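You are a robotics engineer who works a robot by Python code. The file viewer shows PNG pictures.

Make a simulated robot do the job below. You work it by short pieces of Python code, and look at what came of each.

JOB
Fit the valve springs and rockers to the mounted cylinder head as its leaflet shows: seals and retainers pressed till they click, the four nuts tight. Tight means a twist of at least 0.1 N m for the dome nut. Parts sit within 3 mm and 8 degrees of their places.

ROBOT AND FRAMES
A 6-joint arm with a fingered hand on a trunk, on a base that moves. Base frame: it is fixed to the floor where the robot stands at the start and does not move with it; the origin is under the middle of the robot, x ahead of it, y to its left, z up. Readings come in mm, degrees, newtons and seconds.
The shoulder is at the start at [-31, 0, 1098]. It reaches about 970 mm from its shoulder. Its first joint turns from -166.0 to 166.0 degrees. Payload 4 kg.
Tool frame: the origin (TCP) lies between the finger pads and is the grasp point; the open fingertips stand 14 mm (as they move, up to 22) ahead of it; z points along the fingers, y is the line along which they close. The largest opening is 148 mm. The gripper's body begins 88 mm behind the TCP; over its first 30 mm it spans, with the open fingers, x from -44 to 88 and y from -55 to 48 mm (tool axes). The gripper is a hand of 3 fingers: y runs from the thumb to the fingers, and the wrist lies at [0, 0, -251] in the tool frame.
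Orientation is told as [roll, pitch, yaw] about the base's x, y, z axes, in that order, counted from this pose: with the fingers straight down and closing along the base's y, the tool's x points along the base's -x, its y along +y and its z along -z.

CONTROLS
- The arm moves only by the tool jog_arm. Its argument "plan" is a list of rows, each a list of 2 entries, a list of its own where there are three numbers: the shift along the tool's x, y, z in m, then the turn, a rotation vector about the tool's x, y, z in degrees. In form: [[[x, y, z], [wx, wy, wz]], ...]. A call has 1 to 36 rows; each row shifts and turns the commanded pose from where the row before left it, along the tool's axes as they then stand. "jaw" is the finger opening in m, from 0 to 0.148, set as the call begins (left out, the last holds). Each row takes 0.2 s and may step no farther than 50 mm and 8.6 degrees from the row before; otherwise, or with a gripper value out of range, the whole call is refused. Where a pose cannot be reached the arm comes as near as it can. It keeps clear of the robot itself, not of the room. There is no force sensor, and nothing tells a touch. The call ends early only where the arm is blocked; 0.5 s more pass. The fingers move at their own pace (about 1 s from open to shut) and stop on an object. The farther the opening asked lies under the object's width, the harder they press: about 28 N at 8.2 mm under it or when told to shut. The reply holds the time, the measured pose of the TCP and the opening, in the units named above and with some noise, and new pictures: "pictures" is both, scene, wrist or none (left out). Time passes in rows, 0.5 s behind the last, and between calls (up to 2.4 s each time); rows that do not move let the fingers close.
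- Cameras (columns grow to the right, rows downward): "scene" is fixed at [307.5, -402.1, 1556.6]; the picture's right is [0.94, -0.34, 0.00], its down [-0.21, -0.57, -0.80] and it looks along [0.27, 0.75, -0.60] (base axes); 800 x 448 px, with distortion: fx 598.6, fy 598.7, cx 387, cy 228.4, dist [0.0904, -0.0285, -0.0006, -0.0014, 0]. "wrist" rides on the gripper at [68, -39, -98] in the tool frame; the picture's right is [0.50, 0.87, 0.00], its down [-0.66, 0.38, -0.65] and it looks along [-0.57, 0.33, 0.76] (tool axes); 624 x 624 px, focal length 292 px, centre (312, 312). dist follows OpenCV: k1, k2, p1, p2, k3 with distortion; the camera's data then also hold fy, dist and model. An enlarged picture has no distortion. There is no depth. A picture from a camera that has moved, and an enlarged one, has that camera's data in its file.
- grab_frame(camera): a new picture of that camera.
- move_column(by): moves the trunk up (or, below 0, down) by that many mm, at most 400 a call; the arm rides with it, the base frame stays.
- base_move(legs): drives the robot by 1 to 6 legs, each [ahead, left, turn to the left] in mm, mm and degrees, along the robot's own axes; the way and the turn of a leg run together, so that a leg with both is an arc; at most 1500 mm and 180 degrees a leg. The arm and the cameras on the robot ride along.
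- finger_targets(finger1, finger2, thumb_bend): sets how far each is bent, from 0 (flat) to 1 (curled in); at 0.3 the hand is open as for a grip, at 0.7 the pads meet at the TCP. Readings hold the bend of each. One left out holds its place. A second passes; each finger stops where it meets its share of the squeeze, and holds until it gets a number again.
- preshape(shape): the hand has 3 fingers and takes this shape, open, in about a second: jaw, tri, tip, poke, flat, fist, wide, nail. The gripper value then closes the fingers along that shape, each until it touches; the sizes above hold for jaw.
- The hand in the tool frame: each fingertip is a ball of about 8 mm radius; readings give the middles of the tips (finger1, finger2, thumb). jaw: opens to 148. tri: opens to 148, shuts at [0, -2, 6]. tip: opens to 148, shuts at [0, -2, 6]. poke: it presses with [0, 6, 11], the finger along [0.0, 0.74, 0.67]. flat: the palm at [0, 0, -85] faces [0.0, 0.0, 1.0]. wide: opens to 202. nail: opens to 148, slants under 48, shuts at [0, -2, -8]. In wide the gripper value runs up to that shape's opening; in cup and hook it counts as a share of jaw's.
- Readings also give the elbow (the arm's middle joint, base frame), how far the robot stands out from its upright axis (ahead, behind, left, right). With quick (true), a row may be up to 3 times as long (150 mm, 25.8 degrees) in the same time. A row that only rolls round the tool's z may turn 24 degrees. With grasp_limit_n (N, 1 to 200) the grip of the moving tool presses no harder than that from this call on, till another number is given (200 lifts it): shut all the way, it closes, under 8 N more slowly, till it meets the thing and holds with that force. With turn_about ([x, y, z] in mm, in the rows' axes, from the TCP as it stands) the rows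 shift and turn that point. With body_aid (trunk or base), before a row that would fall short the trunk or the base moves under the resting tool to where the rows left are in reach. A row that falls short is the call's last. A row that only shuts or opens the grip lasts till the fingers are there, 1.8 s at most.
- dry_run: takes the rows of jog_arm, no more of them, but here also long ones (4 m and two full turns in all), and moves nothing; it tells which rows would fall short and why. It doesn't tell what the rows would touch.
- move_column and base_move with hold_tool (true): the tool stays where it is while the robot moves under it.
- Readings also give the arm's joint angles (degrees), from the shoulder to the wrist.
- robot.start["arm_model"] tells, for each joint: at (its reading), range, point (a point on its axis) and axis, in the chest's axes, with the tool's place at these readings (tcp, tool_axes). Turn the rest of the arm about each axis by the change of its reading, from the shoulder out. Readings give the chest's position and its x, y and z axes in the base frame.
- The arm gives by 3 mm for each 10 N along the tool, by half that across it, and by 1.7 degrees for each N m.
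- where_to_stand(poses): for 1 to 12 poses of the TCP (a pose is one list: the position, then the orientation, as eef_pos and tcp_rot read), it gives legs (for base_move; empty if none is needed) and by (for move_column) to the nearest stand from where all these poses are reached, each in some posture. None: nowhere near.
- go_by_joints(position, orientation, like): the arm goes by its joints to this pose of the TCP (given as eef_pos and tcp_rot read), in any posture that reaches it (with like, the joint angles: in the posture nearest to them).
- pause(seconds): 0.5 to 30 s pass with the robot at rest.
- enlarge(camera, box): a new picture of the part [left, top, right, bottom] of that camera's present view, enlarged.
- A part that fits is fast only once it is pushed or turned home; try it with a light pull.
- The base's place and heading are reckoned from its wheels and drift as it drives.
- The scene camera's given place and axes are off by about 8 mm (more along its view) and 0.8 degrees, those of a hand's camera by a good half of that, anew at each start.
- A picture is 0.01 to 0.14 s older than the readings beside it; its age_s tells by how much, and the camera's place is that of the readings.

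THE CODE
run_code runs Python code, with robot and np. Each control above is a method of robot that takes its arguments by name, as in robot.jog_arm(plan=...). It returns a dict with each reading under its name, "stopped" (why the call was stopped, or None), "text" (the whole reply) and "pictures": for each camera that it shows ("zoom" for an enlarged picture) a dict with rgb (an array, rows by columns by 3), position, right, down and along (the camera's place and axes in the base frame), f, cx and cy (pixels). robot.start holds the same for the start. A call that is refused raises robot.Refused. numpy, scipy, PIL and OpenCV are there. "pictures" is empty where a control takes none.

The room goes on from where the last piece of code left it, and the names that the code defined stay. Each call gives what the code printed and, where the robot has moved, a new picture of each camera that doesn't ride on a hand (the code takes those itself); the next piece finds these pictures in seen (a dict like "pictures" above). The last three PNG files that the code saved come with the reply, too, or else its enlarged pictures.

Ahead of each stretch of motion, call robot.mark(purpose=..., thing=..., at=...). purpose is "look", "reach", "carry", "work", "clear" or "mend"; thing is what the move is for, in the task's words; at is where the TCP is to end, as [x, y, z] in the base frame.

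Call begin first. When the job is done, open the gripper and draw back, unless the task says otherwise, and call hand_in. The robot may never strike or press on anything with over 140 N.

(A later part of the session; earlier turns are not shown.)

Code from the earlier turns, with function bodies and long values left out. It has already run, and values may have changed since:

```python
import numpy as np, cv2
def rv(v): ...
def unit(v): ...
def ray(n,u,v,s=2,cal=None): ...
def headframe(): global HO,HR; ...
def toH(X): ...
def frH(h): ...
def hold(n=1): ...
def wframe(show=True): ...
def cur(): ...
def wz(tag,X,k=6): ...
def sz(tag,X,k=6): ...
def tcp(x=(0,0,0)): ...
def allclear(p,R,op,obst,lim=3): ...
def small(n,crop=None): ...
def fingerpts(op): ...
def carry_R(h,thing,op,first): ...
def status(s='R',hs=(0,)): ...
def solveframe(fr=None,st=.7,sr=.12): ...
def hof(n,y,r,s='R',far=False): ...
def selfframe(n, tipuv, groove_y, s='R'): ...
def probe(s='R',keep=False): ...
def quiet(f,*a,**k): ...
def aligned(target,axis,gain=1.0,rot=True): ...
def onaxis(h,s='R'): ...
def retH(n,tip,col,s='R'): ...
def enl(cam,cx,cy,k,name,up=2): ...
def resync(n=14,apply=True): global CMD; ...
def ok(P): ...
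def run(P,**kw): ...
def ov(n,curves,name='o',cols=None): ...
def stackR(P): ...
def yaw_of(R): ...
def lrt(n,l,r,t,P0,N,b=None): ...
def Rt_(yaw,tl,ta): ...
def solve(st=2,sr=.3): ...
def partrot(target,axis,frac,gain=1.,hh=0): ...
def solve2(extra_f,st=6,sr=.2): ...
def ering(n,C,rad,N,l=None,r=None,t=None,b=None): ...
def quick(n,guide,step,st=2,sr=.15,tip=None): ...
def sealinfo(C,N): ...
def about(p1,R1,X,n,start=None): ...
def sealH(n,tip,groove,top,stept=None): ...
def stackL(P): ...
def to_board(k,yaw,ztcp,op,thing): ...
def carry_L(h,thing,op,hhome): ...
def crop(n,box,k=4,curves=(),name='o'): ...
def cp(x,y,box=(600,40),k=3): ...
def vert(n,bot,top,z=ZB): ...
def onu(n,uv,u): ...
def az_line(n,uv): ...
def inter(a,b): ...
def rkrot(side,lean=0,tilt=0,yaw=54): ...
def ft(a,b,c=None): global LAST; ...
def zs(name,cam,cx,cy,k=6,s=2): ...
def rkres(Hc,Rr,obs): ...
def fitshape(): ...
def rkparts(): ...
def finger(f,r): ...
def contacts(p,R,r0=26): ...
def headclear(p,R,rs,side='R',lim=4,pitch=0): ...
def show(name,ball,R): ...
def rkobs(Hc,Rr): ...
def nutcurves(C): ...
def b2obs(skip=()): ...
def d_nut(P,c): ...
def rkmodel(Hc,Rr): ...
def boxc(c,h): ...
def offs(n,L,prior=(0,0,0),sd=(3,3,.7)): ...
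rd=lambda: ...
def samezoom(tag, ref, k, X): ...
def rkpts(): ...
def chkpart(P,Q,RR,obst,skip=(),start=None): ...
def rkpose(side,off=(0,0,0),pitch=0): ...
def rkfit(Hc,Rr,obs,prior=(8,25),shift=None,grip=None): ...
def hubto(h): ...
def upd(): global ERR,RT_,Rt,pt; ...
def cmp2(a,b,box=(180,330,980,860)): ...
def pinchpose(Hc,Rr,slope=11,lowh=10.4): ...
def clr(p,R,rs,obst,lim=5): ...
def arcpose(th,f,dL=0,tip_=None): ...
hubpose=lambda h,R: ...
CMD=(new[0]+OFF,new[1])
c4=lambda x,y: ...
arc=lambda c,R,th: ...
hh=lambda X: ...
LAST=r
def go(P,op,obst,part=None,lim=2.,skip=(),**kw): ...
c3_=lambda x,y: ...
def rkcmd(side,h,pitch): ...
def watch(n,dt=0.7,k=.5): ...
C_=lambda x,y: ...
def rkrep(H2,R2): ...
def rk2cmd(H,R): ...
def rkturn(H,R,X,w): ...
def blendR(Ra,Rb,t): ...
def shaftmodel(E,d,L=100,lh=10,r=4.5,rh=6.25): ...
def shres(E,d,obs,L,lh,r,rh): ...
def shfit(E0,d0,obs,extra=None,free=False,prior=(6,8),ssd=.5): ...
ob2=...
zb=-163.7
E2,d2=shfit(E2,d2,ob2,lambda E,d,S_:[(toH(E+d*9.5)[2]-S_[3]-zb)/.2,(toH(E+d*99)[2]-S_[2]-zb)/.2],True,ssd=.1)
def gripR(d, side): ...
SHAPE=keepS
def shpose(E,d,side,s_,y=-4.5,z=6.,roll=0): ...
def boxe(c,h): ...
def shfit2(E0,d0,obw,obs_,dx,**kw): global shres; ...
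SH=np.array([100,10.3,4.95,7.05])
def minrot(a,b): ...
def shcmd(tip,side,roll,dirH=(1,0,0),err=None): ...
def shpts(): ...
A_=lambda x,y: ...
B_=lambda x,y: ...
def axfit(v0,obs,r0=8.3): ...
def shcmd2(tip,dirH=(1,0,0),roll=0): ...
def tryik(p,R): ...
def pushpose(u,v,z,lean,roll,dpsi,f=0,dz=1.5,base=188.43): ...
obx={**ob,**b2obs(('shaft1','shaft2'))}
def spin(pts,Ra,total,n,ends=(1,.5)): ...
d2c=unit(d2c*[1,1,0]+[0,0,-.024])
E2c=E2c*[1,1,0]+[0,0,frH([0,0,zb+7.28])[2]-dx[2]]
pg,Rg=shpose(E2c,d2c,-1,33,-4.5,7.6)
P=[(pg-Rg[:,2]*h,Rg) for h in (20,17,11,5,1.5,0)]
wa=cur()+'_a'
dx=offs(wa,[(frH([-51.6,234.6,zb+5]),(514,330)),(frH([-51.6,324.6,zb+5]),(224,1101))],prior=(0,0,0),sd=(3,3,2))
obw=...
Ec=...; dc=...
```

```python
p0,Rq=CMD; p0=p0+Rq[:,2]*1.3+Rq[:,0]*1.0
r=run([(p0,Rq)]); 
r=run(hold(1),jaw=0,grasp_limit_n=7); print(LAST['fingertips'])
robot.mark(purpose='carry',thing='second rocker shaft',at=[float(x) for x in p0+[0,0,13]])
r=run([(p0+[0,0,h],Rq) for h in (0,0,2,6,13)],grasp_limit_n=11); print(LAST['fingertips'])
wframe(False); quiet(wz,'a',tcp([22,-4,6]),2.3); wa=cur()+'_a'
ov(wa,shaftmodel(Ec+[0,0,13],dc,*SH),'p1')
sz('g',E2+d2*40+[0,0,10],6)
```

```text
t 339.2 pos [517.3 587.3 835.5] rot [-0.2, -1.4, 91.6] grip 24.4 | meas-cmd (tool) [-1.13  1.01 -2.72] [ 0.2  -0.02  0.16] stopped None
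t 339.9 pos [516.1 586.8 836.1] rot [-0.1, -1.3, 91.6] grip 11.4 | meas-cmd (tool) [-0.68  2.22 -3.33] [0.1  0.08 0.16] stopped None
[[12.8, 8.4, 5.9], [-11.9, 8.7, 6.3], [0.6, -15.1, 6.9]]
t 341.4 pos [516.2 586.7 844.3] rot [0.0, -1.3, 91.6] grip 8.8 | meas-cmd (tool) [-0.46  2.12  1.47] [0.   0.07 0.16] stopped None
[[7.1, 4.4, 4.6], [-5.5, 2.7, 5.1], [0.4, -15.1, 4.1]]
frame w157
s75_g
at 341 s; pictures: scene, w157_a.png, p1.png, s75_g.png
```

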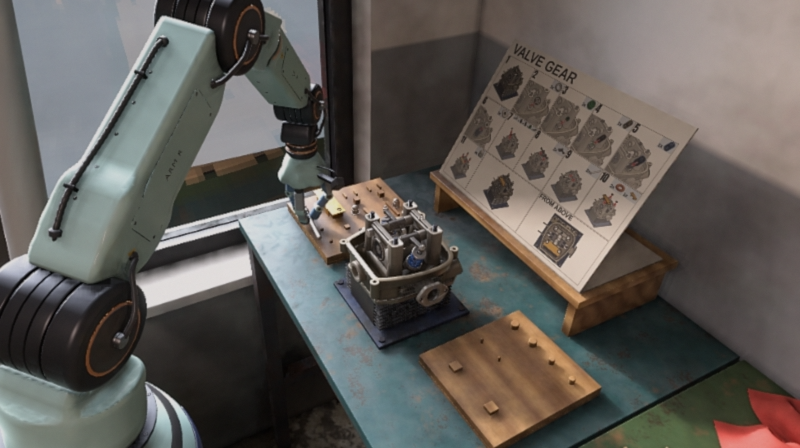

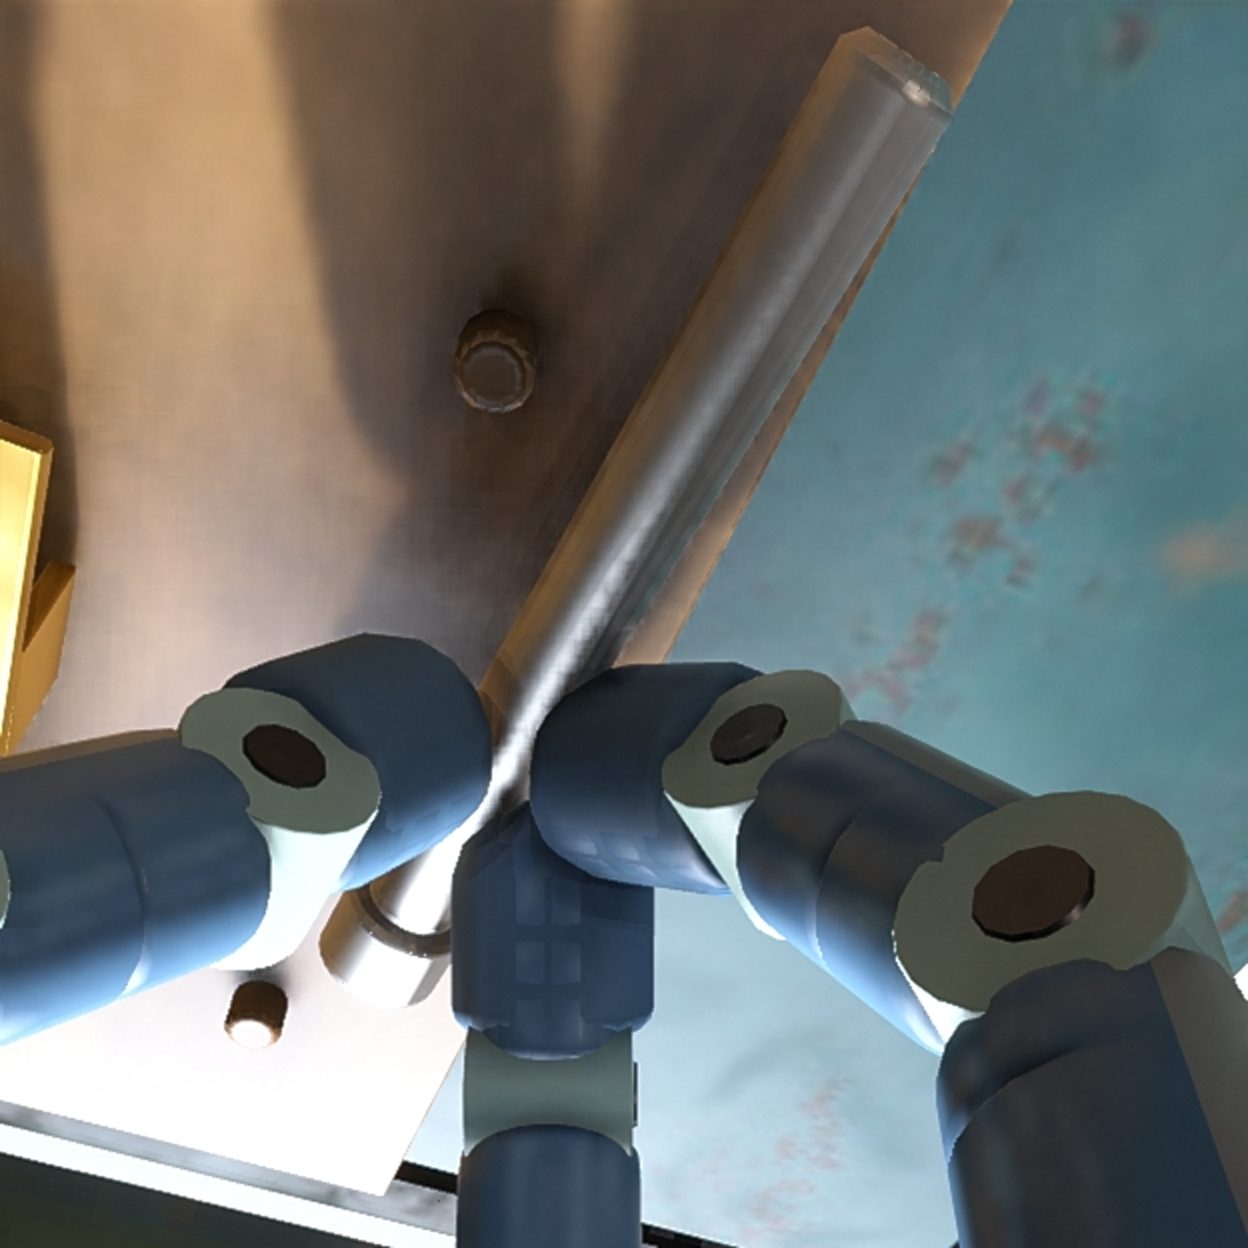

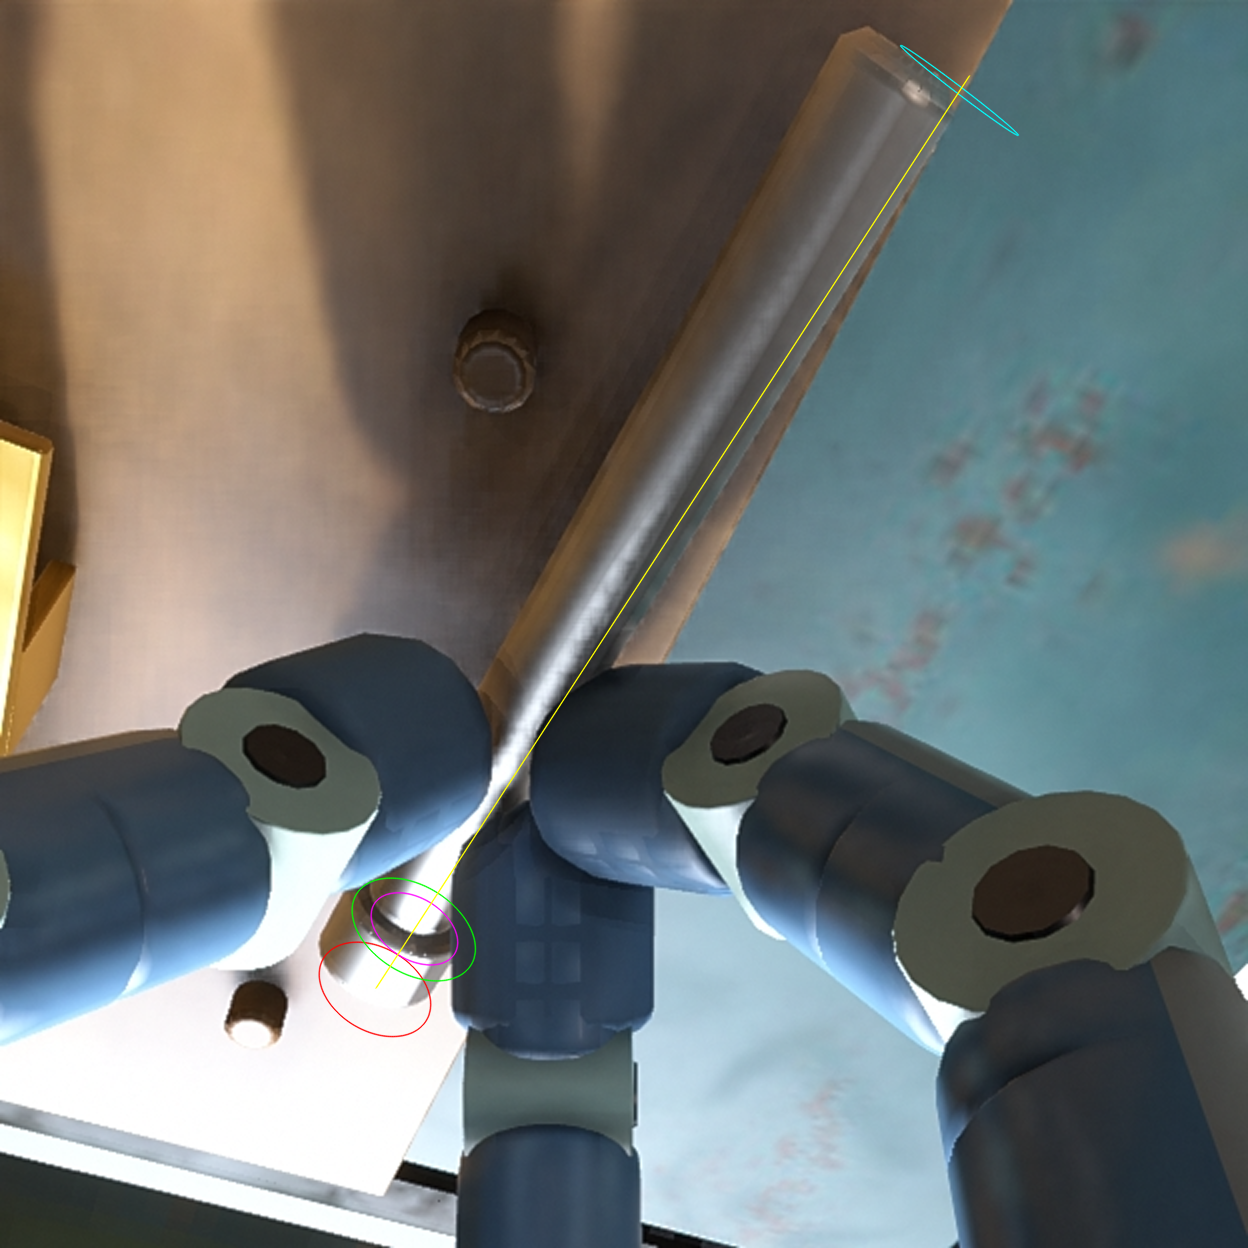

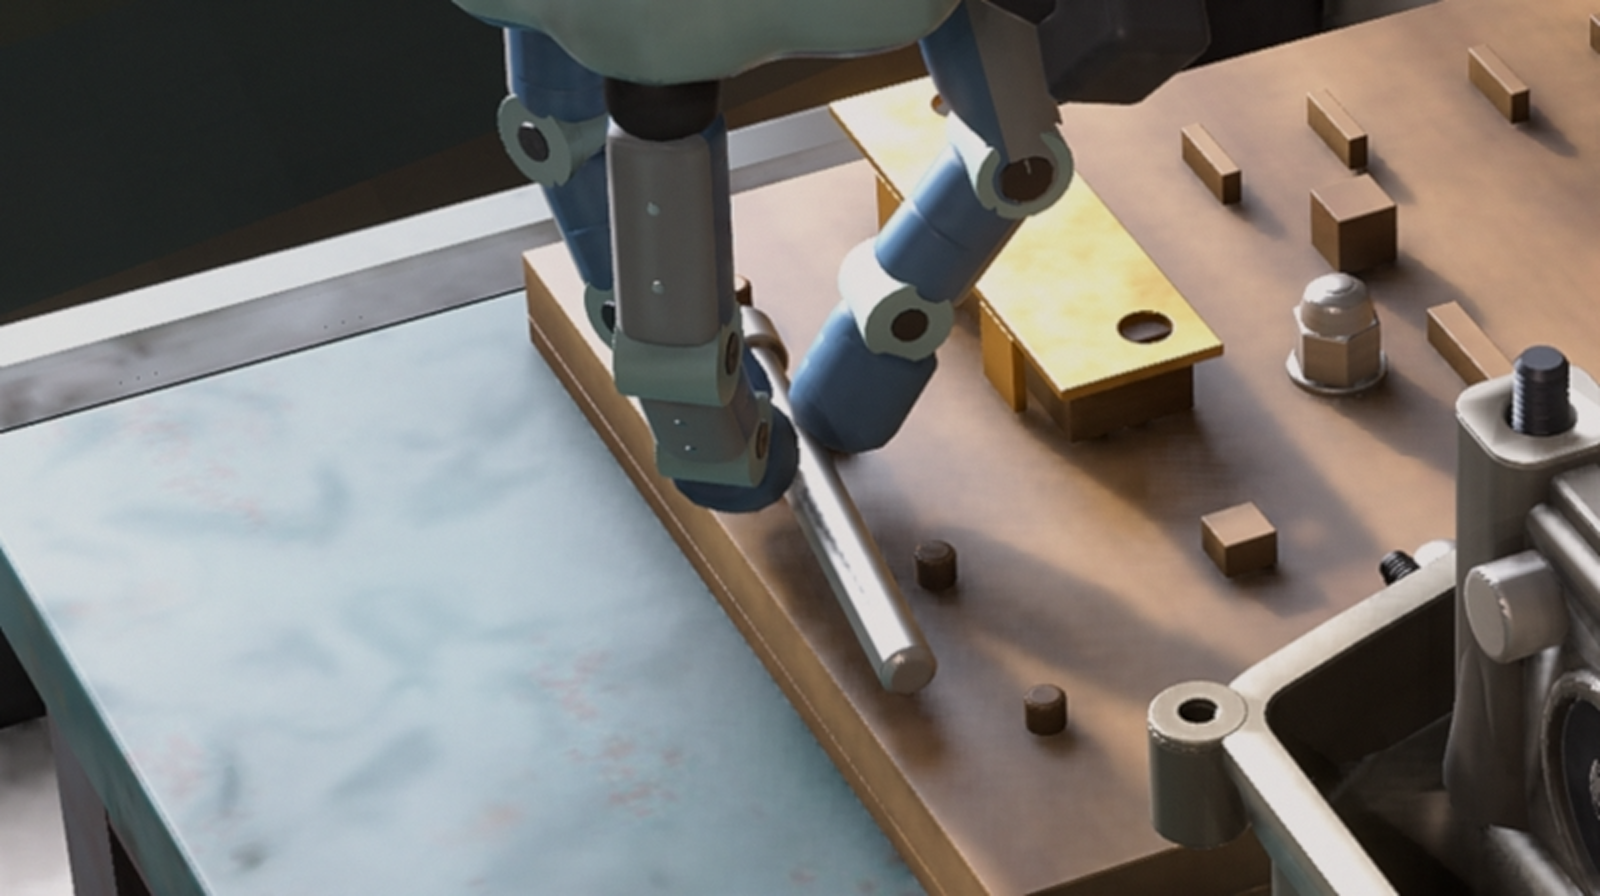

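```python
dx=offs(wa,[(frH([-51.6,234.6,zb+5]),(492,371)),(frH([-51.6,324.6,zb+5]),(254,1032))],prior=(0,0,0),sd=(3,3,2)); print(dx@HR)
sn='s75_g'
obw=[(wa,'sil',q) for q in [(830,55),(700,280),(580,500),(500,650),(935,145),(800,365),(650,612)]]+[(wa,'silh',(335,905)),(wa,'circ',(385,1006),'end'),(wa,'pt',(906,57),'tip')]
obs_=[(sn,'pt',(909,669),'tip'),(sn,'sil',(850,499)),(sn,'sil',(915,622)),(sn,'sil',(800,527)),(sn,'sil',(870,662))]
Ec2,dc2=shfit2(Ec+[0,0,9],dc,obw,obs_,dx,ssd=.5)
Ei=(Ec2-CMD[0])@CMD[1]; Di=dc2@CMD[1]; print('in hand',Ei.round(1),Di.round(3),'at the grip',(Ei-Di*Ei[0]/Di[0]).round(1))
for t in LAST['fingertips']:
    X=np.array(t)-Ei; X=X-(X@Di)*Di; print(X.round(1),np.linalg.norm(X).round(1),np.degrees(np.arctan2(-X[2],abs(X[1]))).round())
```

```text
hand offset [-0.18  0.69 -1.9 ] res [ 2.  1. -4. -2.]
[-0.07  0.71 -1.9 ]
res [-0.7  1.7  0.9 -0.4 -0.   0.6  1.9  0.4 -0.3  0.6  0.4 -0.6  0.7 -0.1 -1.4 -0.7  0.5] sd [0.17 0.12 0.34 0.31 0.11] shift [-0.6  0.3  0.1] dims [100.    10.3    4.95   7.05]
head [ -61.65  299.24 -150.01] tip [ -70.69  199.69 -152.94] dir [-0.09 -0.99 -0.03]
in hand [-32.6  -4.5  13.2] [ 1.   -0.03  0.01] at the grip [ 0.  -5.4 13.4]
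[ 0.3  9.9 -8.9] 13.3 42.0
[ 0.2  7.9 -8.3] 11.5 46.0
[-0.2 -9.7 -9.3] 13.5 44.0
at 341 s; pictures: none, as the robot has not moved
```

```python
p1,Rq=CMD; pgrip=p1-[0,0,13]
robot.mark(purpose='mend',thing='second rocker shaft',at=[float(x) for x in pgrip+[0,0,1.5]])
r=run([(p1-[0,0,h],Rq) for h in (3,5.5,6.7)])
wframe(False); quiet(wz,'a',tcp([22,-4,6]),2.3); sz('g',E2+d2*40+[0,0,10],6); print(LAST['fingertips'])
```

```text
t 342.5 pos [517.2 585.9 840.9] rot [-0.2, -1.4, 91.6] grip 7.6 | meas-cmd (tool) [ 0.29  1.15 -1.85] [ 0.2  -0.02  0.16] stopped None
frame w158
s76_g
[[6.9, 1.8, 5.1], [-5.9, 2.3, 4.5], [-0.4, -11.4, 3.2]]
at 343 s; pictures: scene, w158_a.png, s76_g.png
```

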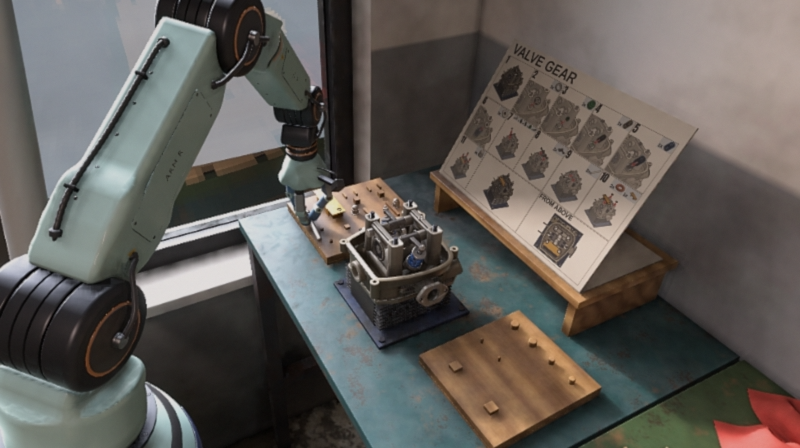

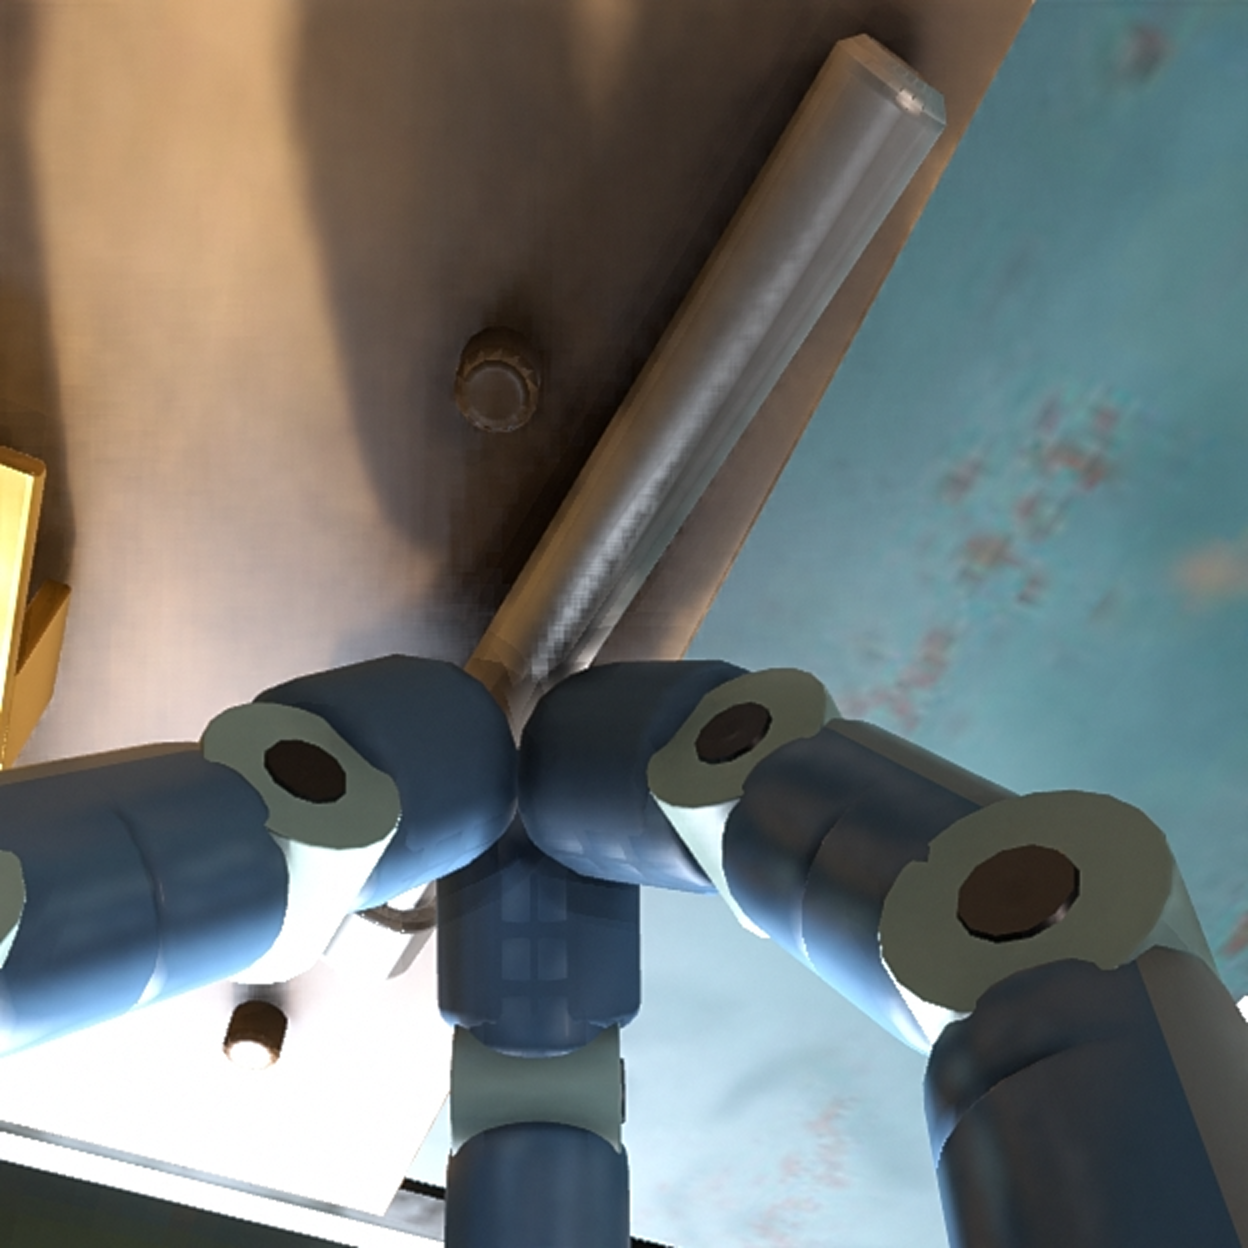

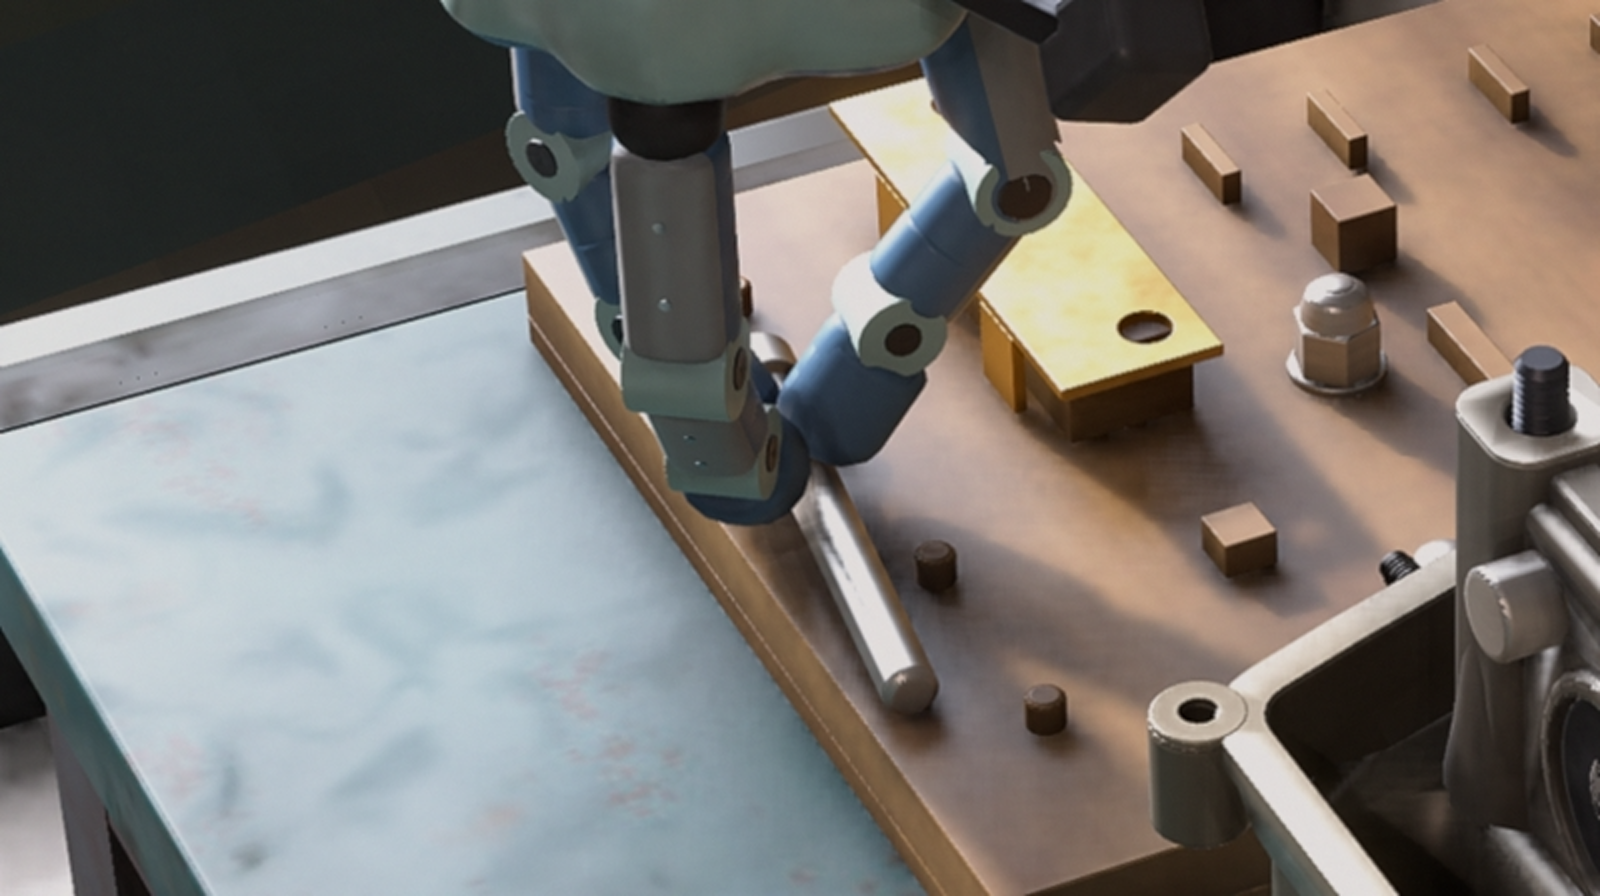

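```python
wa='w158_a'; sn='s76_g'
dx=offs(wa,[(frH([-51.6,234.6,zb+5]),(494,390)),(frH([-51.6,324.6,zb+5]),(250,1052))],prior=(0,0,0),sd=(3,3,2)); print(dx@HR)
obw=[(wa,'sil',q) for q in [(825,63),(700,273),(580,478),(480,648),(935,145),(800,355),(620,617)]]+[(wa,'circ',(400,912),'neck'),(wa,'pt',(902,64),'tip')]
obs_=[(sn,'pt',(912,691),'tip'),(sn,'sil',(850,500)),(sn,'sil',(920,645)),(sn,'sil',(810,546)),(sn,'sil',(870,668))]
Ec2,dc2=shfit2(Ec,dc,obw,obs_,dx,ssd=.5,extra=lambda E,d,S_:[(toH(E+dx+d*9.5)[2]-S_[3]-zb)/.3,(toH(E+dx+d*98.5)[2]-S_[2]-zb)/.3])
print('true',toH(Ec2+dx).round(1),toH(Ec2+dx+dc2*100).round(1))
zB=frH([0,0,zb])[2]
def onz(n,uv,z): c,d=ray(n,*uv); return c+d*(z-c[2])/d[2]
print('edge',[toH(onz(wa,q,zB-dx[2])+dx).round(1) for q in [(1032,0),(870,296),(685,655),(385,1213)]])
print('plate corner',toH(onz(wa,(33,478),zB+19-dx[2])+dx).round(1),'tab foot',toH(onz(wa,(70,590),zB+2-dx[2])+dx).round(1))
keepS=SHAPE; SHAPE='nail'
for u in (-66,-68,-69,-70):
  for roll in (0,5):
    E=frH([u+1,299,zb+7.28]); d=unit(HR@[-.03,-1,-.024]); R=rv(d*-roll)@gripR(d,-1); p=E+d*36-R@np.array([0,-4.3,-5.3]); print(u,roll,'lean u',(-R[:,2]@HR[:,0]).round(2),(toH(p)[2]-zb).round(1),allclear(p,R,22,obx,4))
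SHAPE=keepS
```

```text
hand offset [0.25 0.62 1.43] res [ 2.  0. -2. -1.]
[0.33 0.58 1.43]
res [-0.2  0.2 -0.4 -0.6  0.1  1.7 -1.2 -3.1  1.9 -0.4 -0.1 -0.1 -1.  -2.2 -0.8 -2.  -2.8 -0.3] sd [0.2  0.12 0.25 0.21 0.13] shift [-0.4 -0.1 -0.4] dims [100.    10.3    4.95   7.05]
head [ -58.83  299.33 -158.77] tip [ -70.92  200.08 -160.31] dir [-0.12 -0.99 -0.01]
true [ -58.5  299.9 -157.3] [ -70.6  200.7 -158.9]
edge [array([ -78. ,  194. , -163.7]), array([ -77.8,  216.6, -163.7]), array([ -78.5,  253.9, -163.7]), array([ -78.7,  357.5, -163.7])]
plate corner [ -20.5  249.8 -144.7] tab foot [ -21.1  270.  -161.7]
-66 0 lean u -0.0 1.1 ['board2:f0.0 1.5', 'plate:f2.1 -3.0']
-66 5 lean u 0.09 1.5 ['board2:f2.0 0.3', 'plate:f2.1 -6.0']
-68 0 lean u -0.0 1.1 ['board2:f2.0 1.6', 'plate:f2.1 -1.4']
-68 5 lean u 0.09 1.5 ['board2:f2.0 0.3', 'plate:f2.1 -4.7']
-69 0 lean u -0.0 1.1 ['board2:f2.0 1.6', 'plate:f2.1 -0.5']
-69 5 lean u 0.09 1.5 ['board2:f2.0 0.3', 'plate:f2.1 -3.9']
-70 0 lean u -0.0 1.1 ['board2:f2.0 1.6', 'plate:f2.1 0.3']
-70 5 lean u 0.09 1.5 ['board2:f2.0 0.3', 'plate:f2.1 -3.1']
at 343 s; pictures: none, as the robot has not moved
```

```python
p0,Rq=CMD; T_=Ec2+dc2*99
P=[(T_+rv([0,0,a])@(p0-T_),rv([0,0,a])@Rq) for a in (1,2.8,4.6,5.8)]
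robot.mark(purpose='mend',thing='second rocker shaft',at=[float(x) for x in P[-1][0]])
r=run(P); print(LAST['fingertips'])
wframe(False); quiet(wz,'a',tcp([22,-4,6]),2.3); sz('g',E2+d2*40+[0,0,10],6)
```

```text
t 343.8 pos [511.7 584.1 840.5] rot [-0.1, -1.5, 97.4] grip 8.1 | meas-cmd (tool) [ 0.89  0.19 -1.47] [ 0.1  -0.12  0.16] stopped None
[[6.9, 1.8, 5.1], [-5.9, 2.3, 4.5], [-0.4, -11.4, 3.2]]
frame w159
s77_g
at 344 s; pictures: scene, w159_a.png, s77_g.png
```

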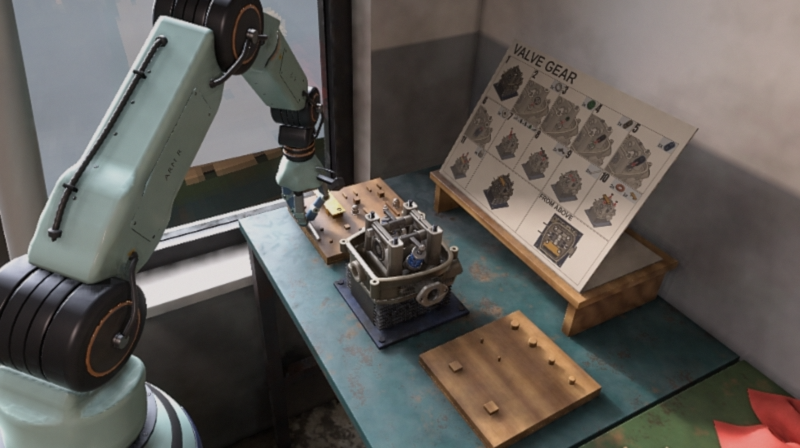

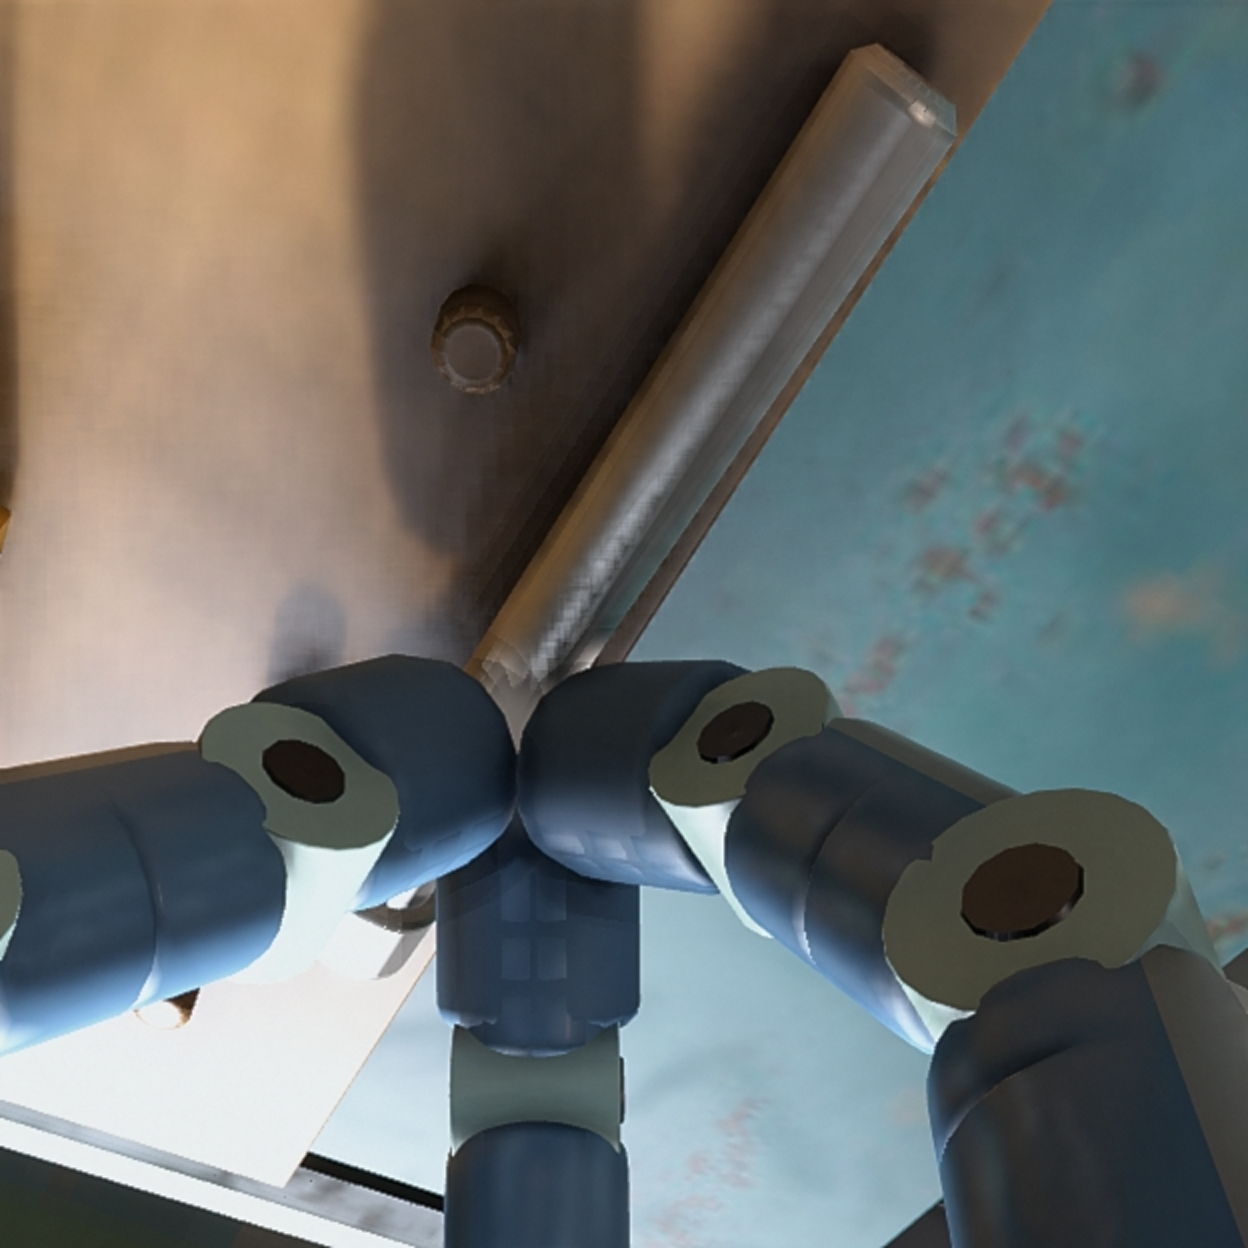

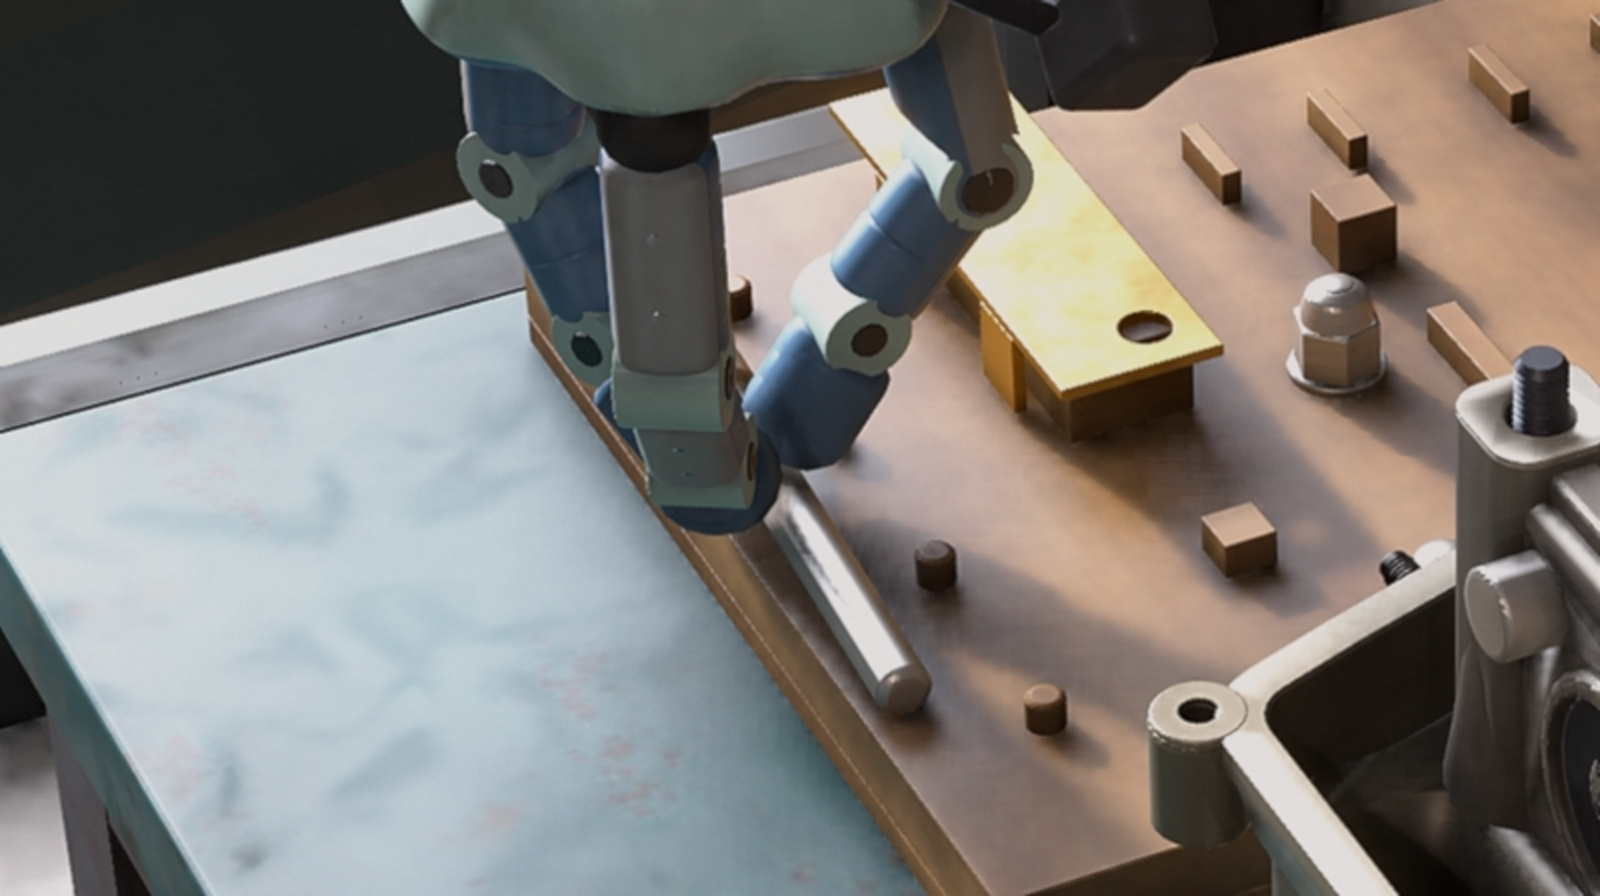

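```python
p0,Rq=CMD
r=run([(p0+[0,0,1.2],Rq),(p0+[0,0,2],Rq),(p0+[0,0,2],Rq)],jaw=0.023,grasp_limit_n=5); print(LAST['fingertips'])
wframe(False); quiet(wz,'a',tcp([22,-4,6]),2.3); sz('g',E2+d2*40+[0,0,10],6)
```

```text
t 344.8 pos [509.5 583.8 839.2] rot [0.2, -1.4, 97.6] grip 22.9 | meas-cmd (tool) [0.98 2.41 1.83] [-0.2  -0.02 -0.04] stopped None
[[17.0, 9.4, 5.4], [-17.0, 10.0, 5.6], [0.0, -20.2, 6.3]]
frame w160
s78_g
at 345 s; pictures: scene, w160_a.png, s78_g.png
```

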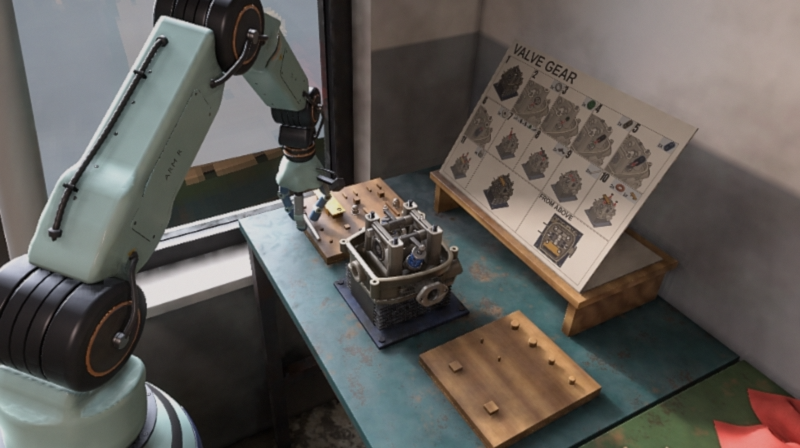

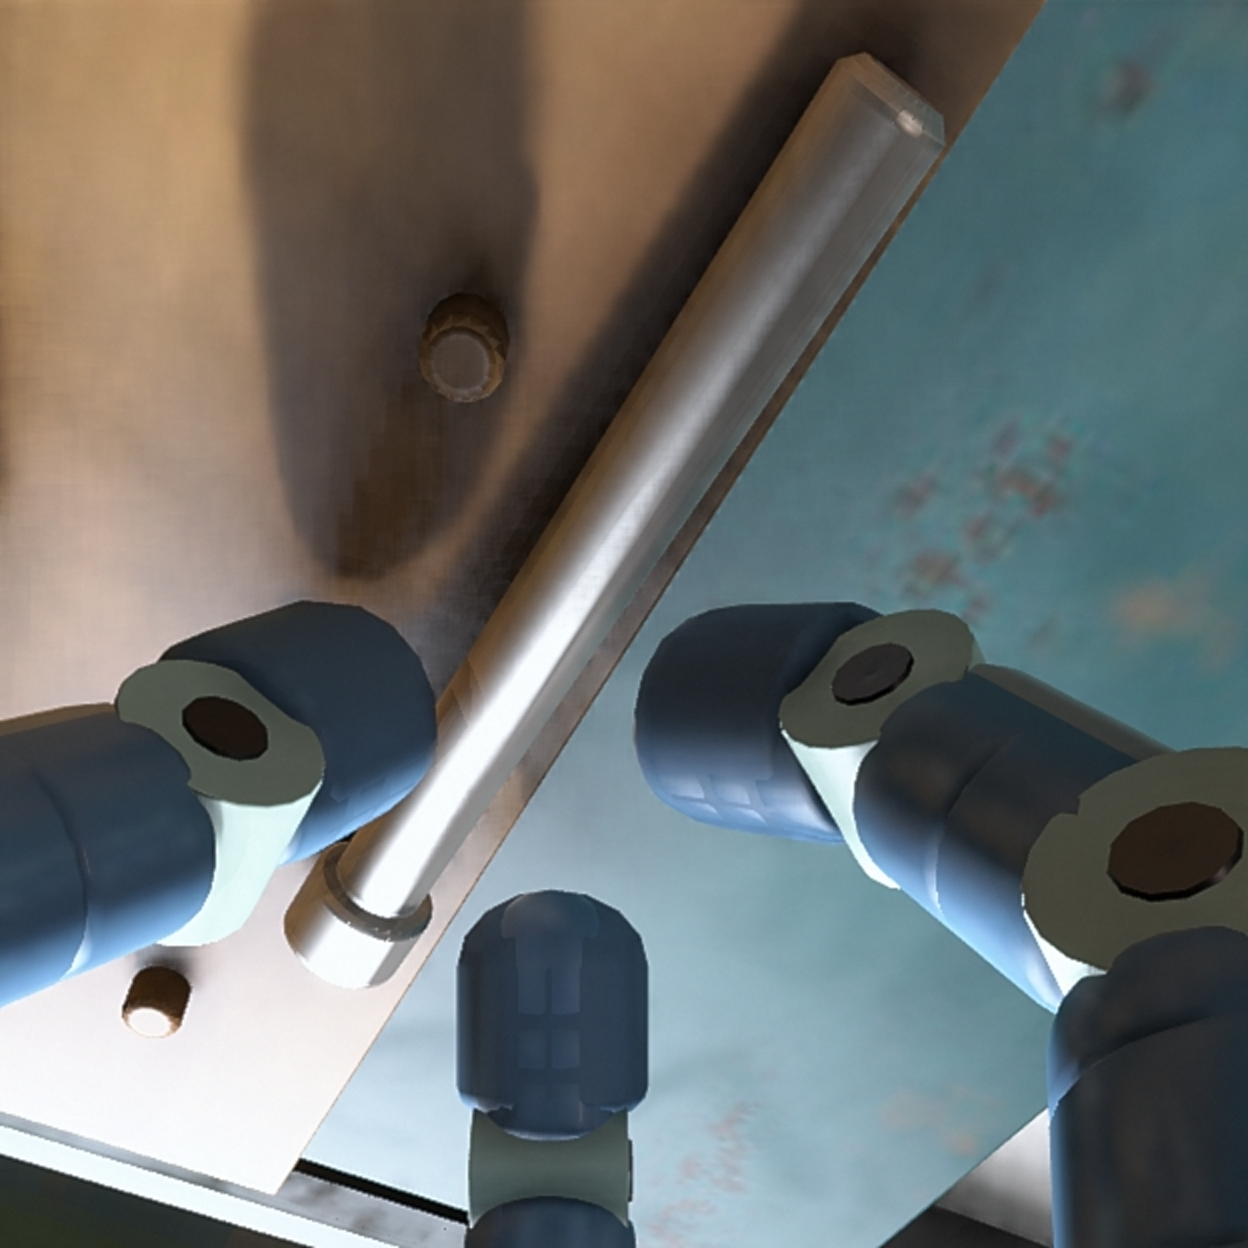

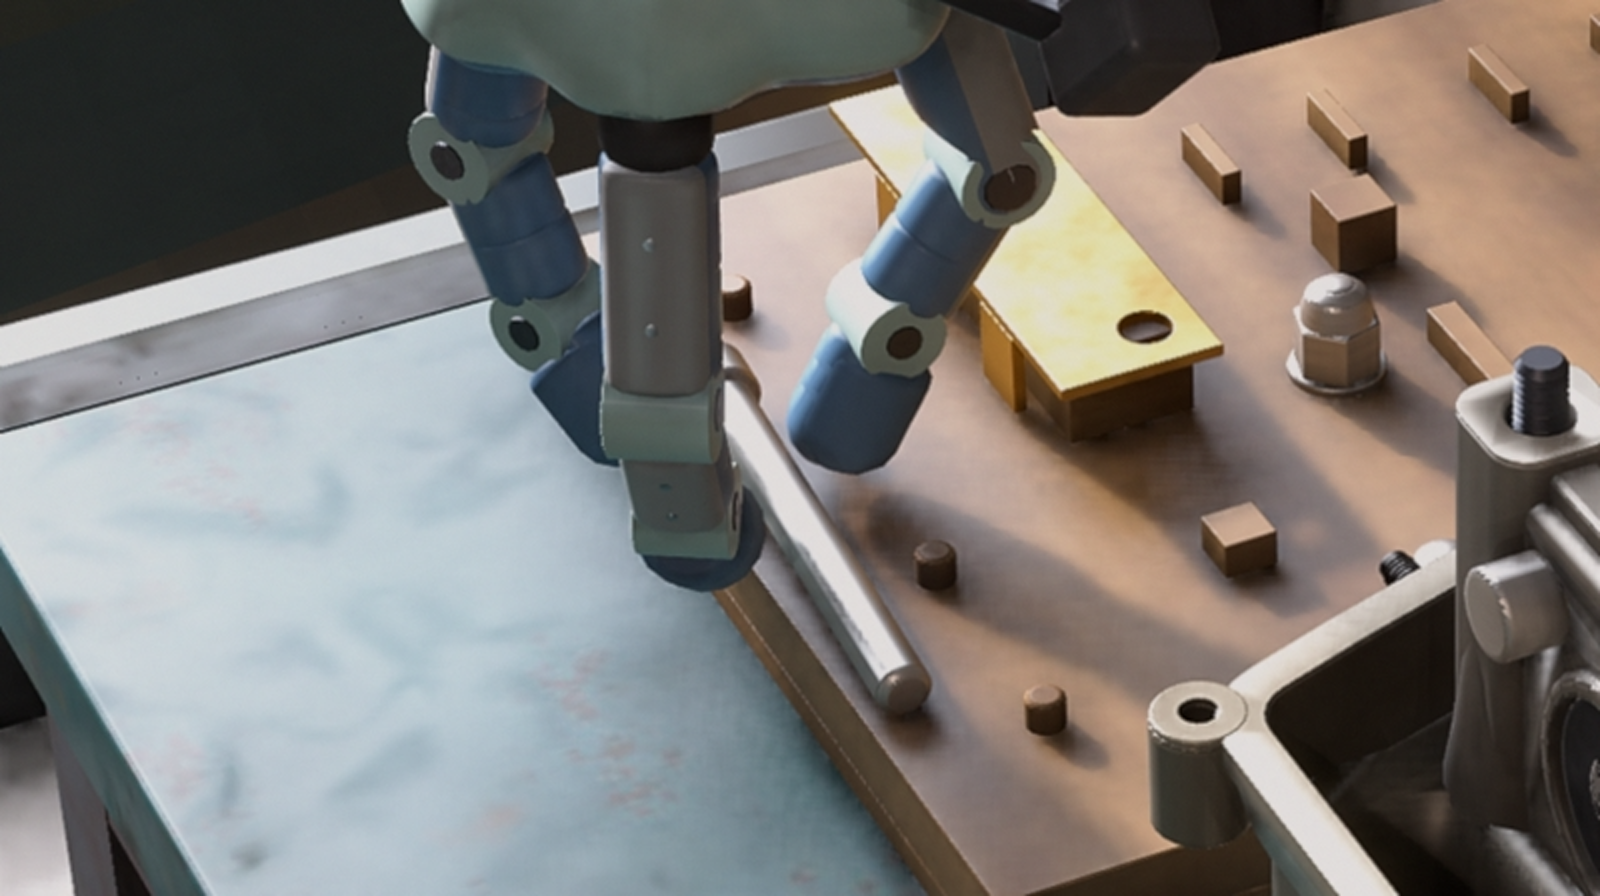

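```python
wa='w160_a'; sn='s78_g'
dx=offs(wa,[(frH([-51.6,234.6,zb+5]),(461,361)),(frH([-51.6,324.6,zb+5]),(151,1021))],prior=(0,0,0),sd=(3,3,2)); print(dx@HR)
obw=[(wa,'sil',q) for q in [(822,85),(700,273),(560,498),(450,682),(935,165),(800,356),(620,610),(440,872)]]+[(wa,'circ',(385,918),'neck'),(wa,'pt',(903,84),'tip'),(wa,'silh',(305,885)),(wa,'circ',(355,988),'end')]
obs_=[(sn,'pt',(904,691),'tip'),(sn,'sil',(800,480)),(sn,'sil',(905,650)),(sn,'sil',(790,550)),(sn,'sil',(865,678))]
Ec2,dc2=shfit2(frH([-68,299,-157]),unit(HR@[-.03,-1,-.024]),obw,obs_,dx,ssd=.5,extra=lambda E,d,S_:[(toH(E+dx+d*9.5)[2]-S_[3]-zb)/.3,(toH(E+dx+d*98.5)[2]-S_[2]-zb)/.3])
E2t=Ec2+dx; d2t=unit(dc2*[1,1,0]+[0,0,-.024]); E2t[2]=zB+7.28; print('true',toH(E2t).round(1),toH(E2t+d2t*100).round(1))
p0,Rq=CMD
robot.mark(purpose='mend',thing='second rocker shaft',at=[float(x) for x in p0+[0,0,28]])
r=run([(p0+[0,0,h],Rq) for h in (3,10,21,28)])
LAST=robot.preshape(shape='nail'); SHAPE='nail'; print(LAST['fingertips'],LAST['eef_pos'])
for s_ in (34,38,42):
  for roll in (0,3):
    R=rv(d2t*roll)@gripR(d2t,-1); p=E2t+d2t*s_-R@np.array([0,-5,-5.3]); print(s_,roll,'lean u',(-R[:,2]@HR[:,0]).round(2),(toH(p)[2]-zb).round(1),allclear(p,R,24,obx,4))
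sz('g',E2+d2*40+[0,0,10],6)
```

```text
hand offset [ 0.31  0.02 -1.49] res [ 2.  1. -3. -2.]
[ 0.31 -0.03 -1.49]
res [-0.3  1.6  1.3 -0.8  1.1  0.3 -1.1 -0.1 -2.3  1.3 -0.9 -2.8 -2.   0.2  0.2 -4.6 -7.  -7.4 -3.5 -3.5 -0.8] sd [0.14 0.12 0.21 0.18 0.1 ] shift [-1.1  0.1 -0.4] dims [100.    10.3    4.95   7.05]
head [ -66.86  300.86 -156.08] tip [ -71.34  200.97 -157.5 ] dir [-0.04 -1.   -0.01]
true [ -66.5  300.8 -156.4] [ -71.   201.  -158.8]
t 346.2 pos [510.6 583.1 867. ] rot [0.2, -1.4, 97.6] grip 22.8 | meas-cmd (tool) [1.82 1.42 2.01] [-0.2  -0.02 -0.04] stopped None
[[69.6, 40.7, 6.9], [-70.4, 40.4, 6.2], [-0.2, -80.9, 6.0]] [510.6, 583.1, 867.0]
34 0 lean u -0.0 1.2 ['peg2:f2.0 3.3', 'board2:f2.0 1.7', 'plate:f2.1 -1.5']
34 3 lean u -0.05 0.9 ['peg2:f2.0 3.6', 'board2:f1.0 2.3', 'plate:f2.1 0.4']
38 0 lean u -0.0 1.1 ['board2:f2.0 1.6', 'plate:f2.1 -1.4']
38 3 lean u -0.05 0.8 ['board2:f1.0 2.3', 'plate:f2.1 0.6']
42 0 lean u -0.0 1.0 ['board2:f2.0 1.5', 'plate:f2.1 -1.3']
42 3 lean u -0.05 0.7 ['board2:f2.0 2.3', 'plate:f2.1 0.7']
s79_g
at 347 s; pictures: scene, s79_g.png
```

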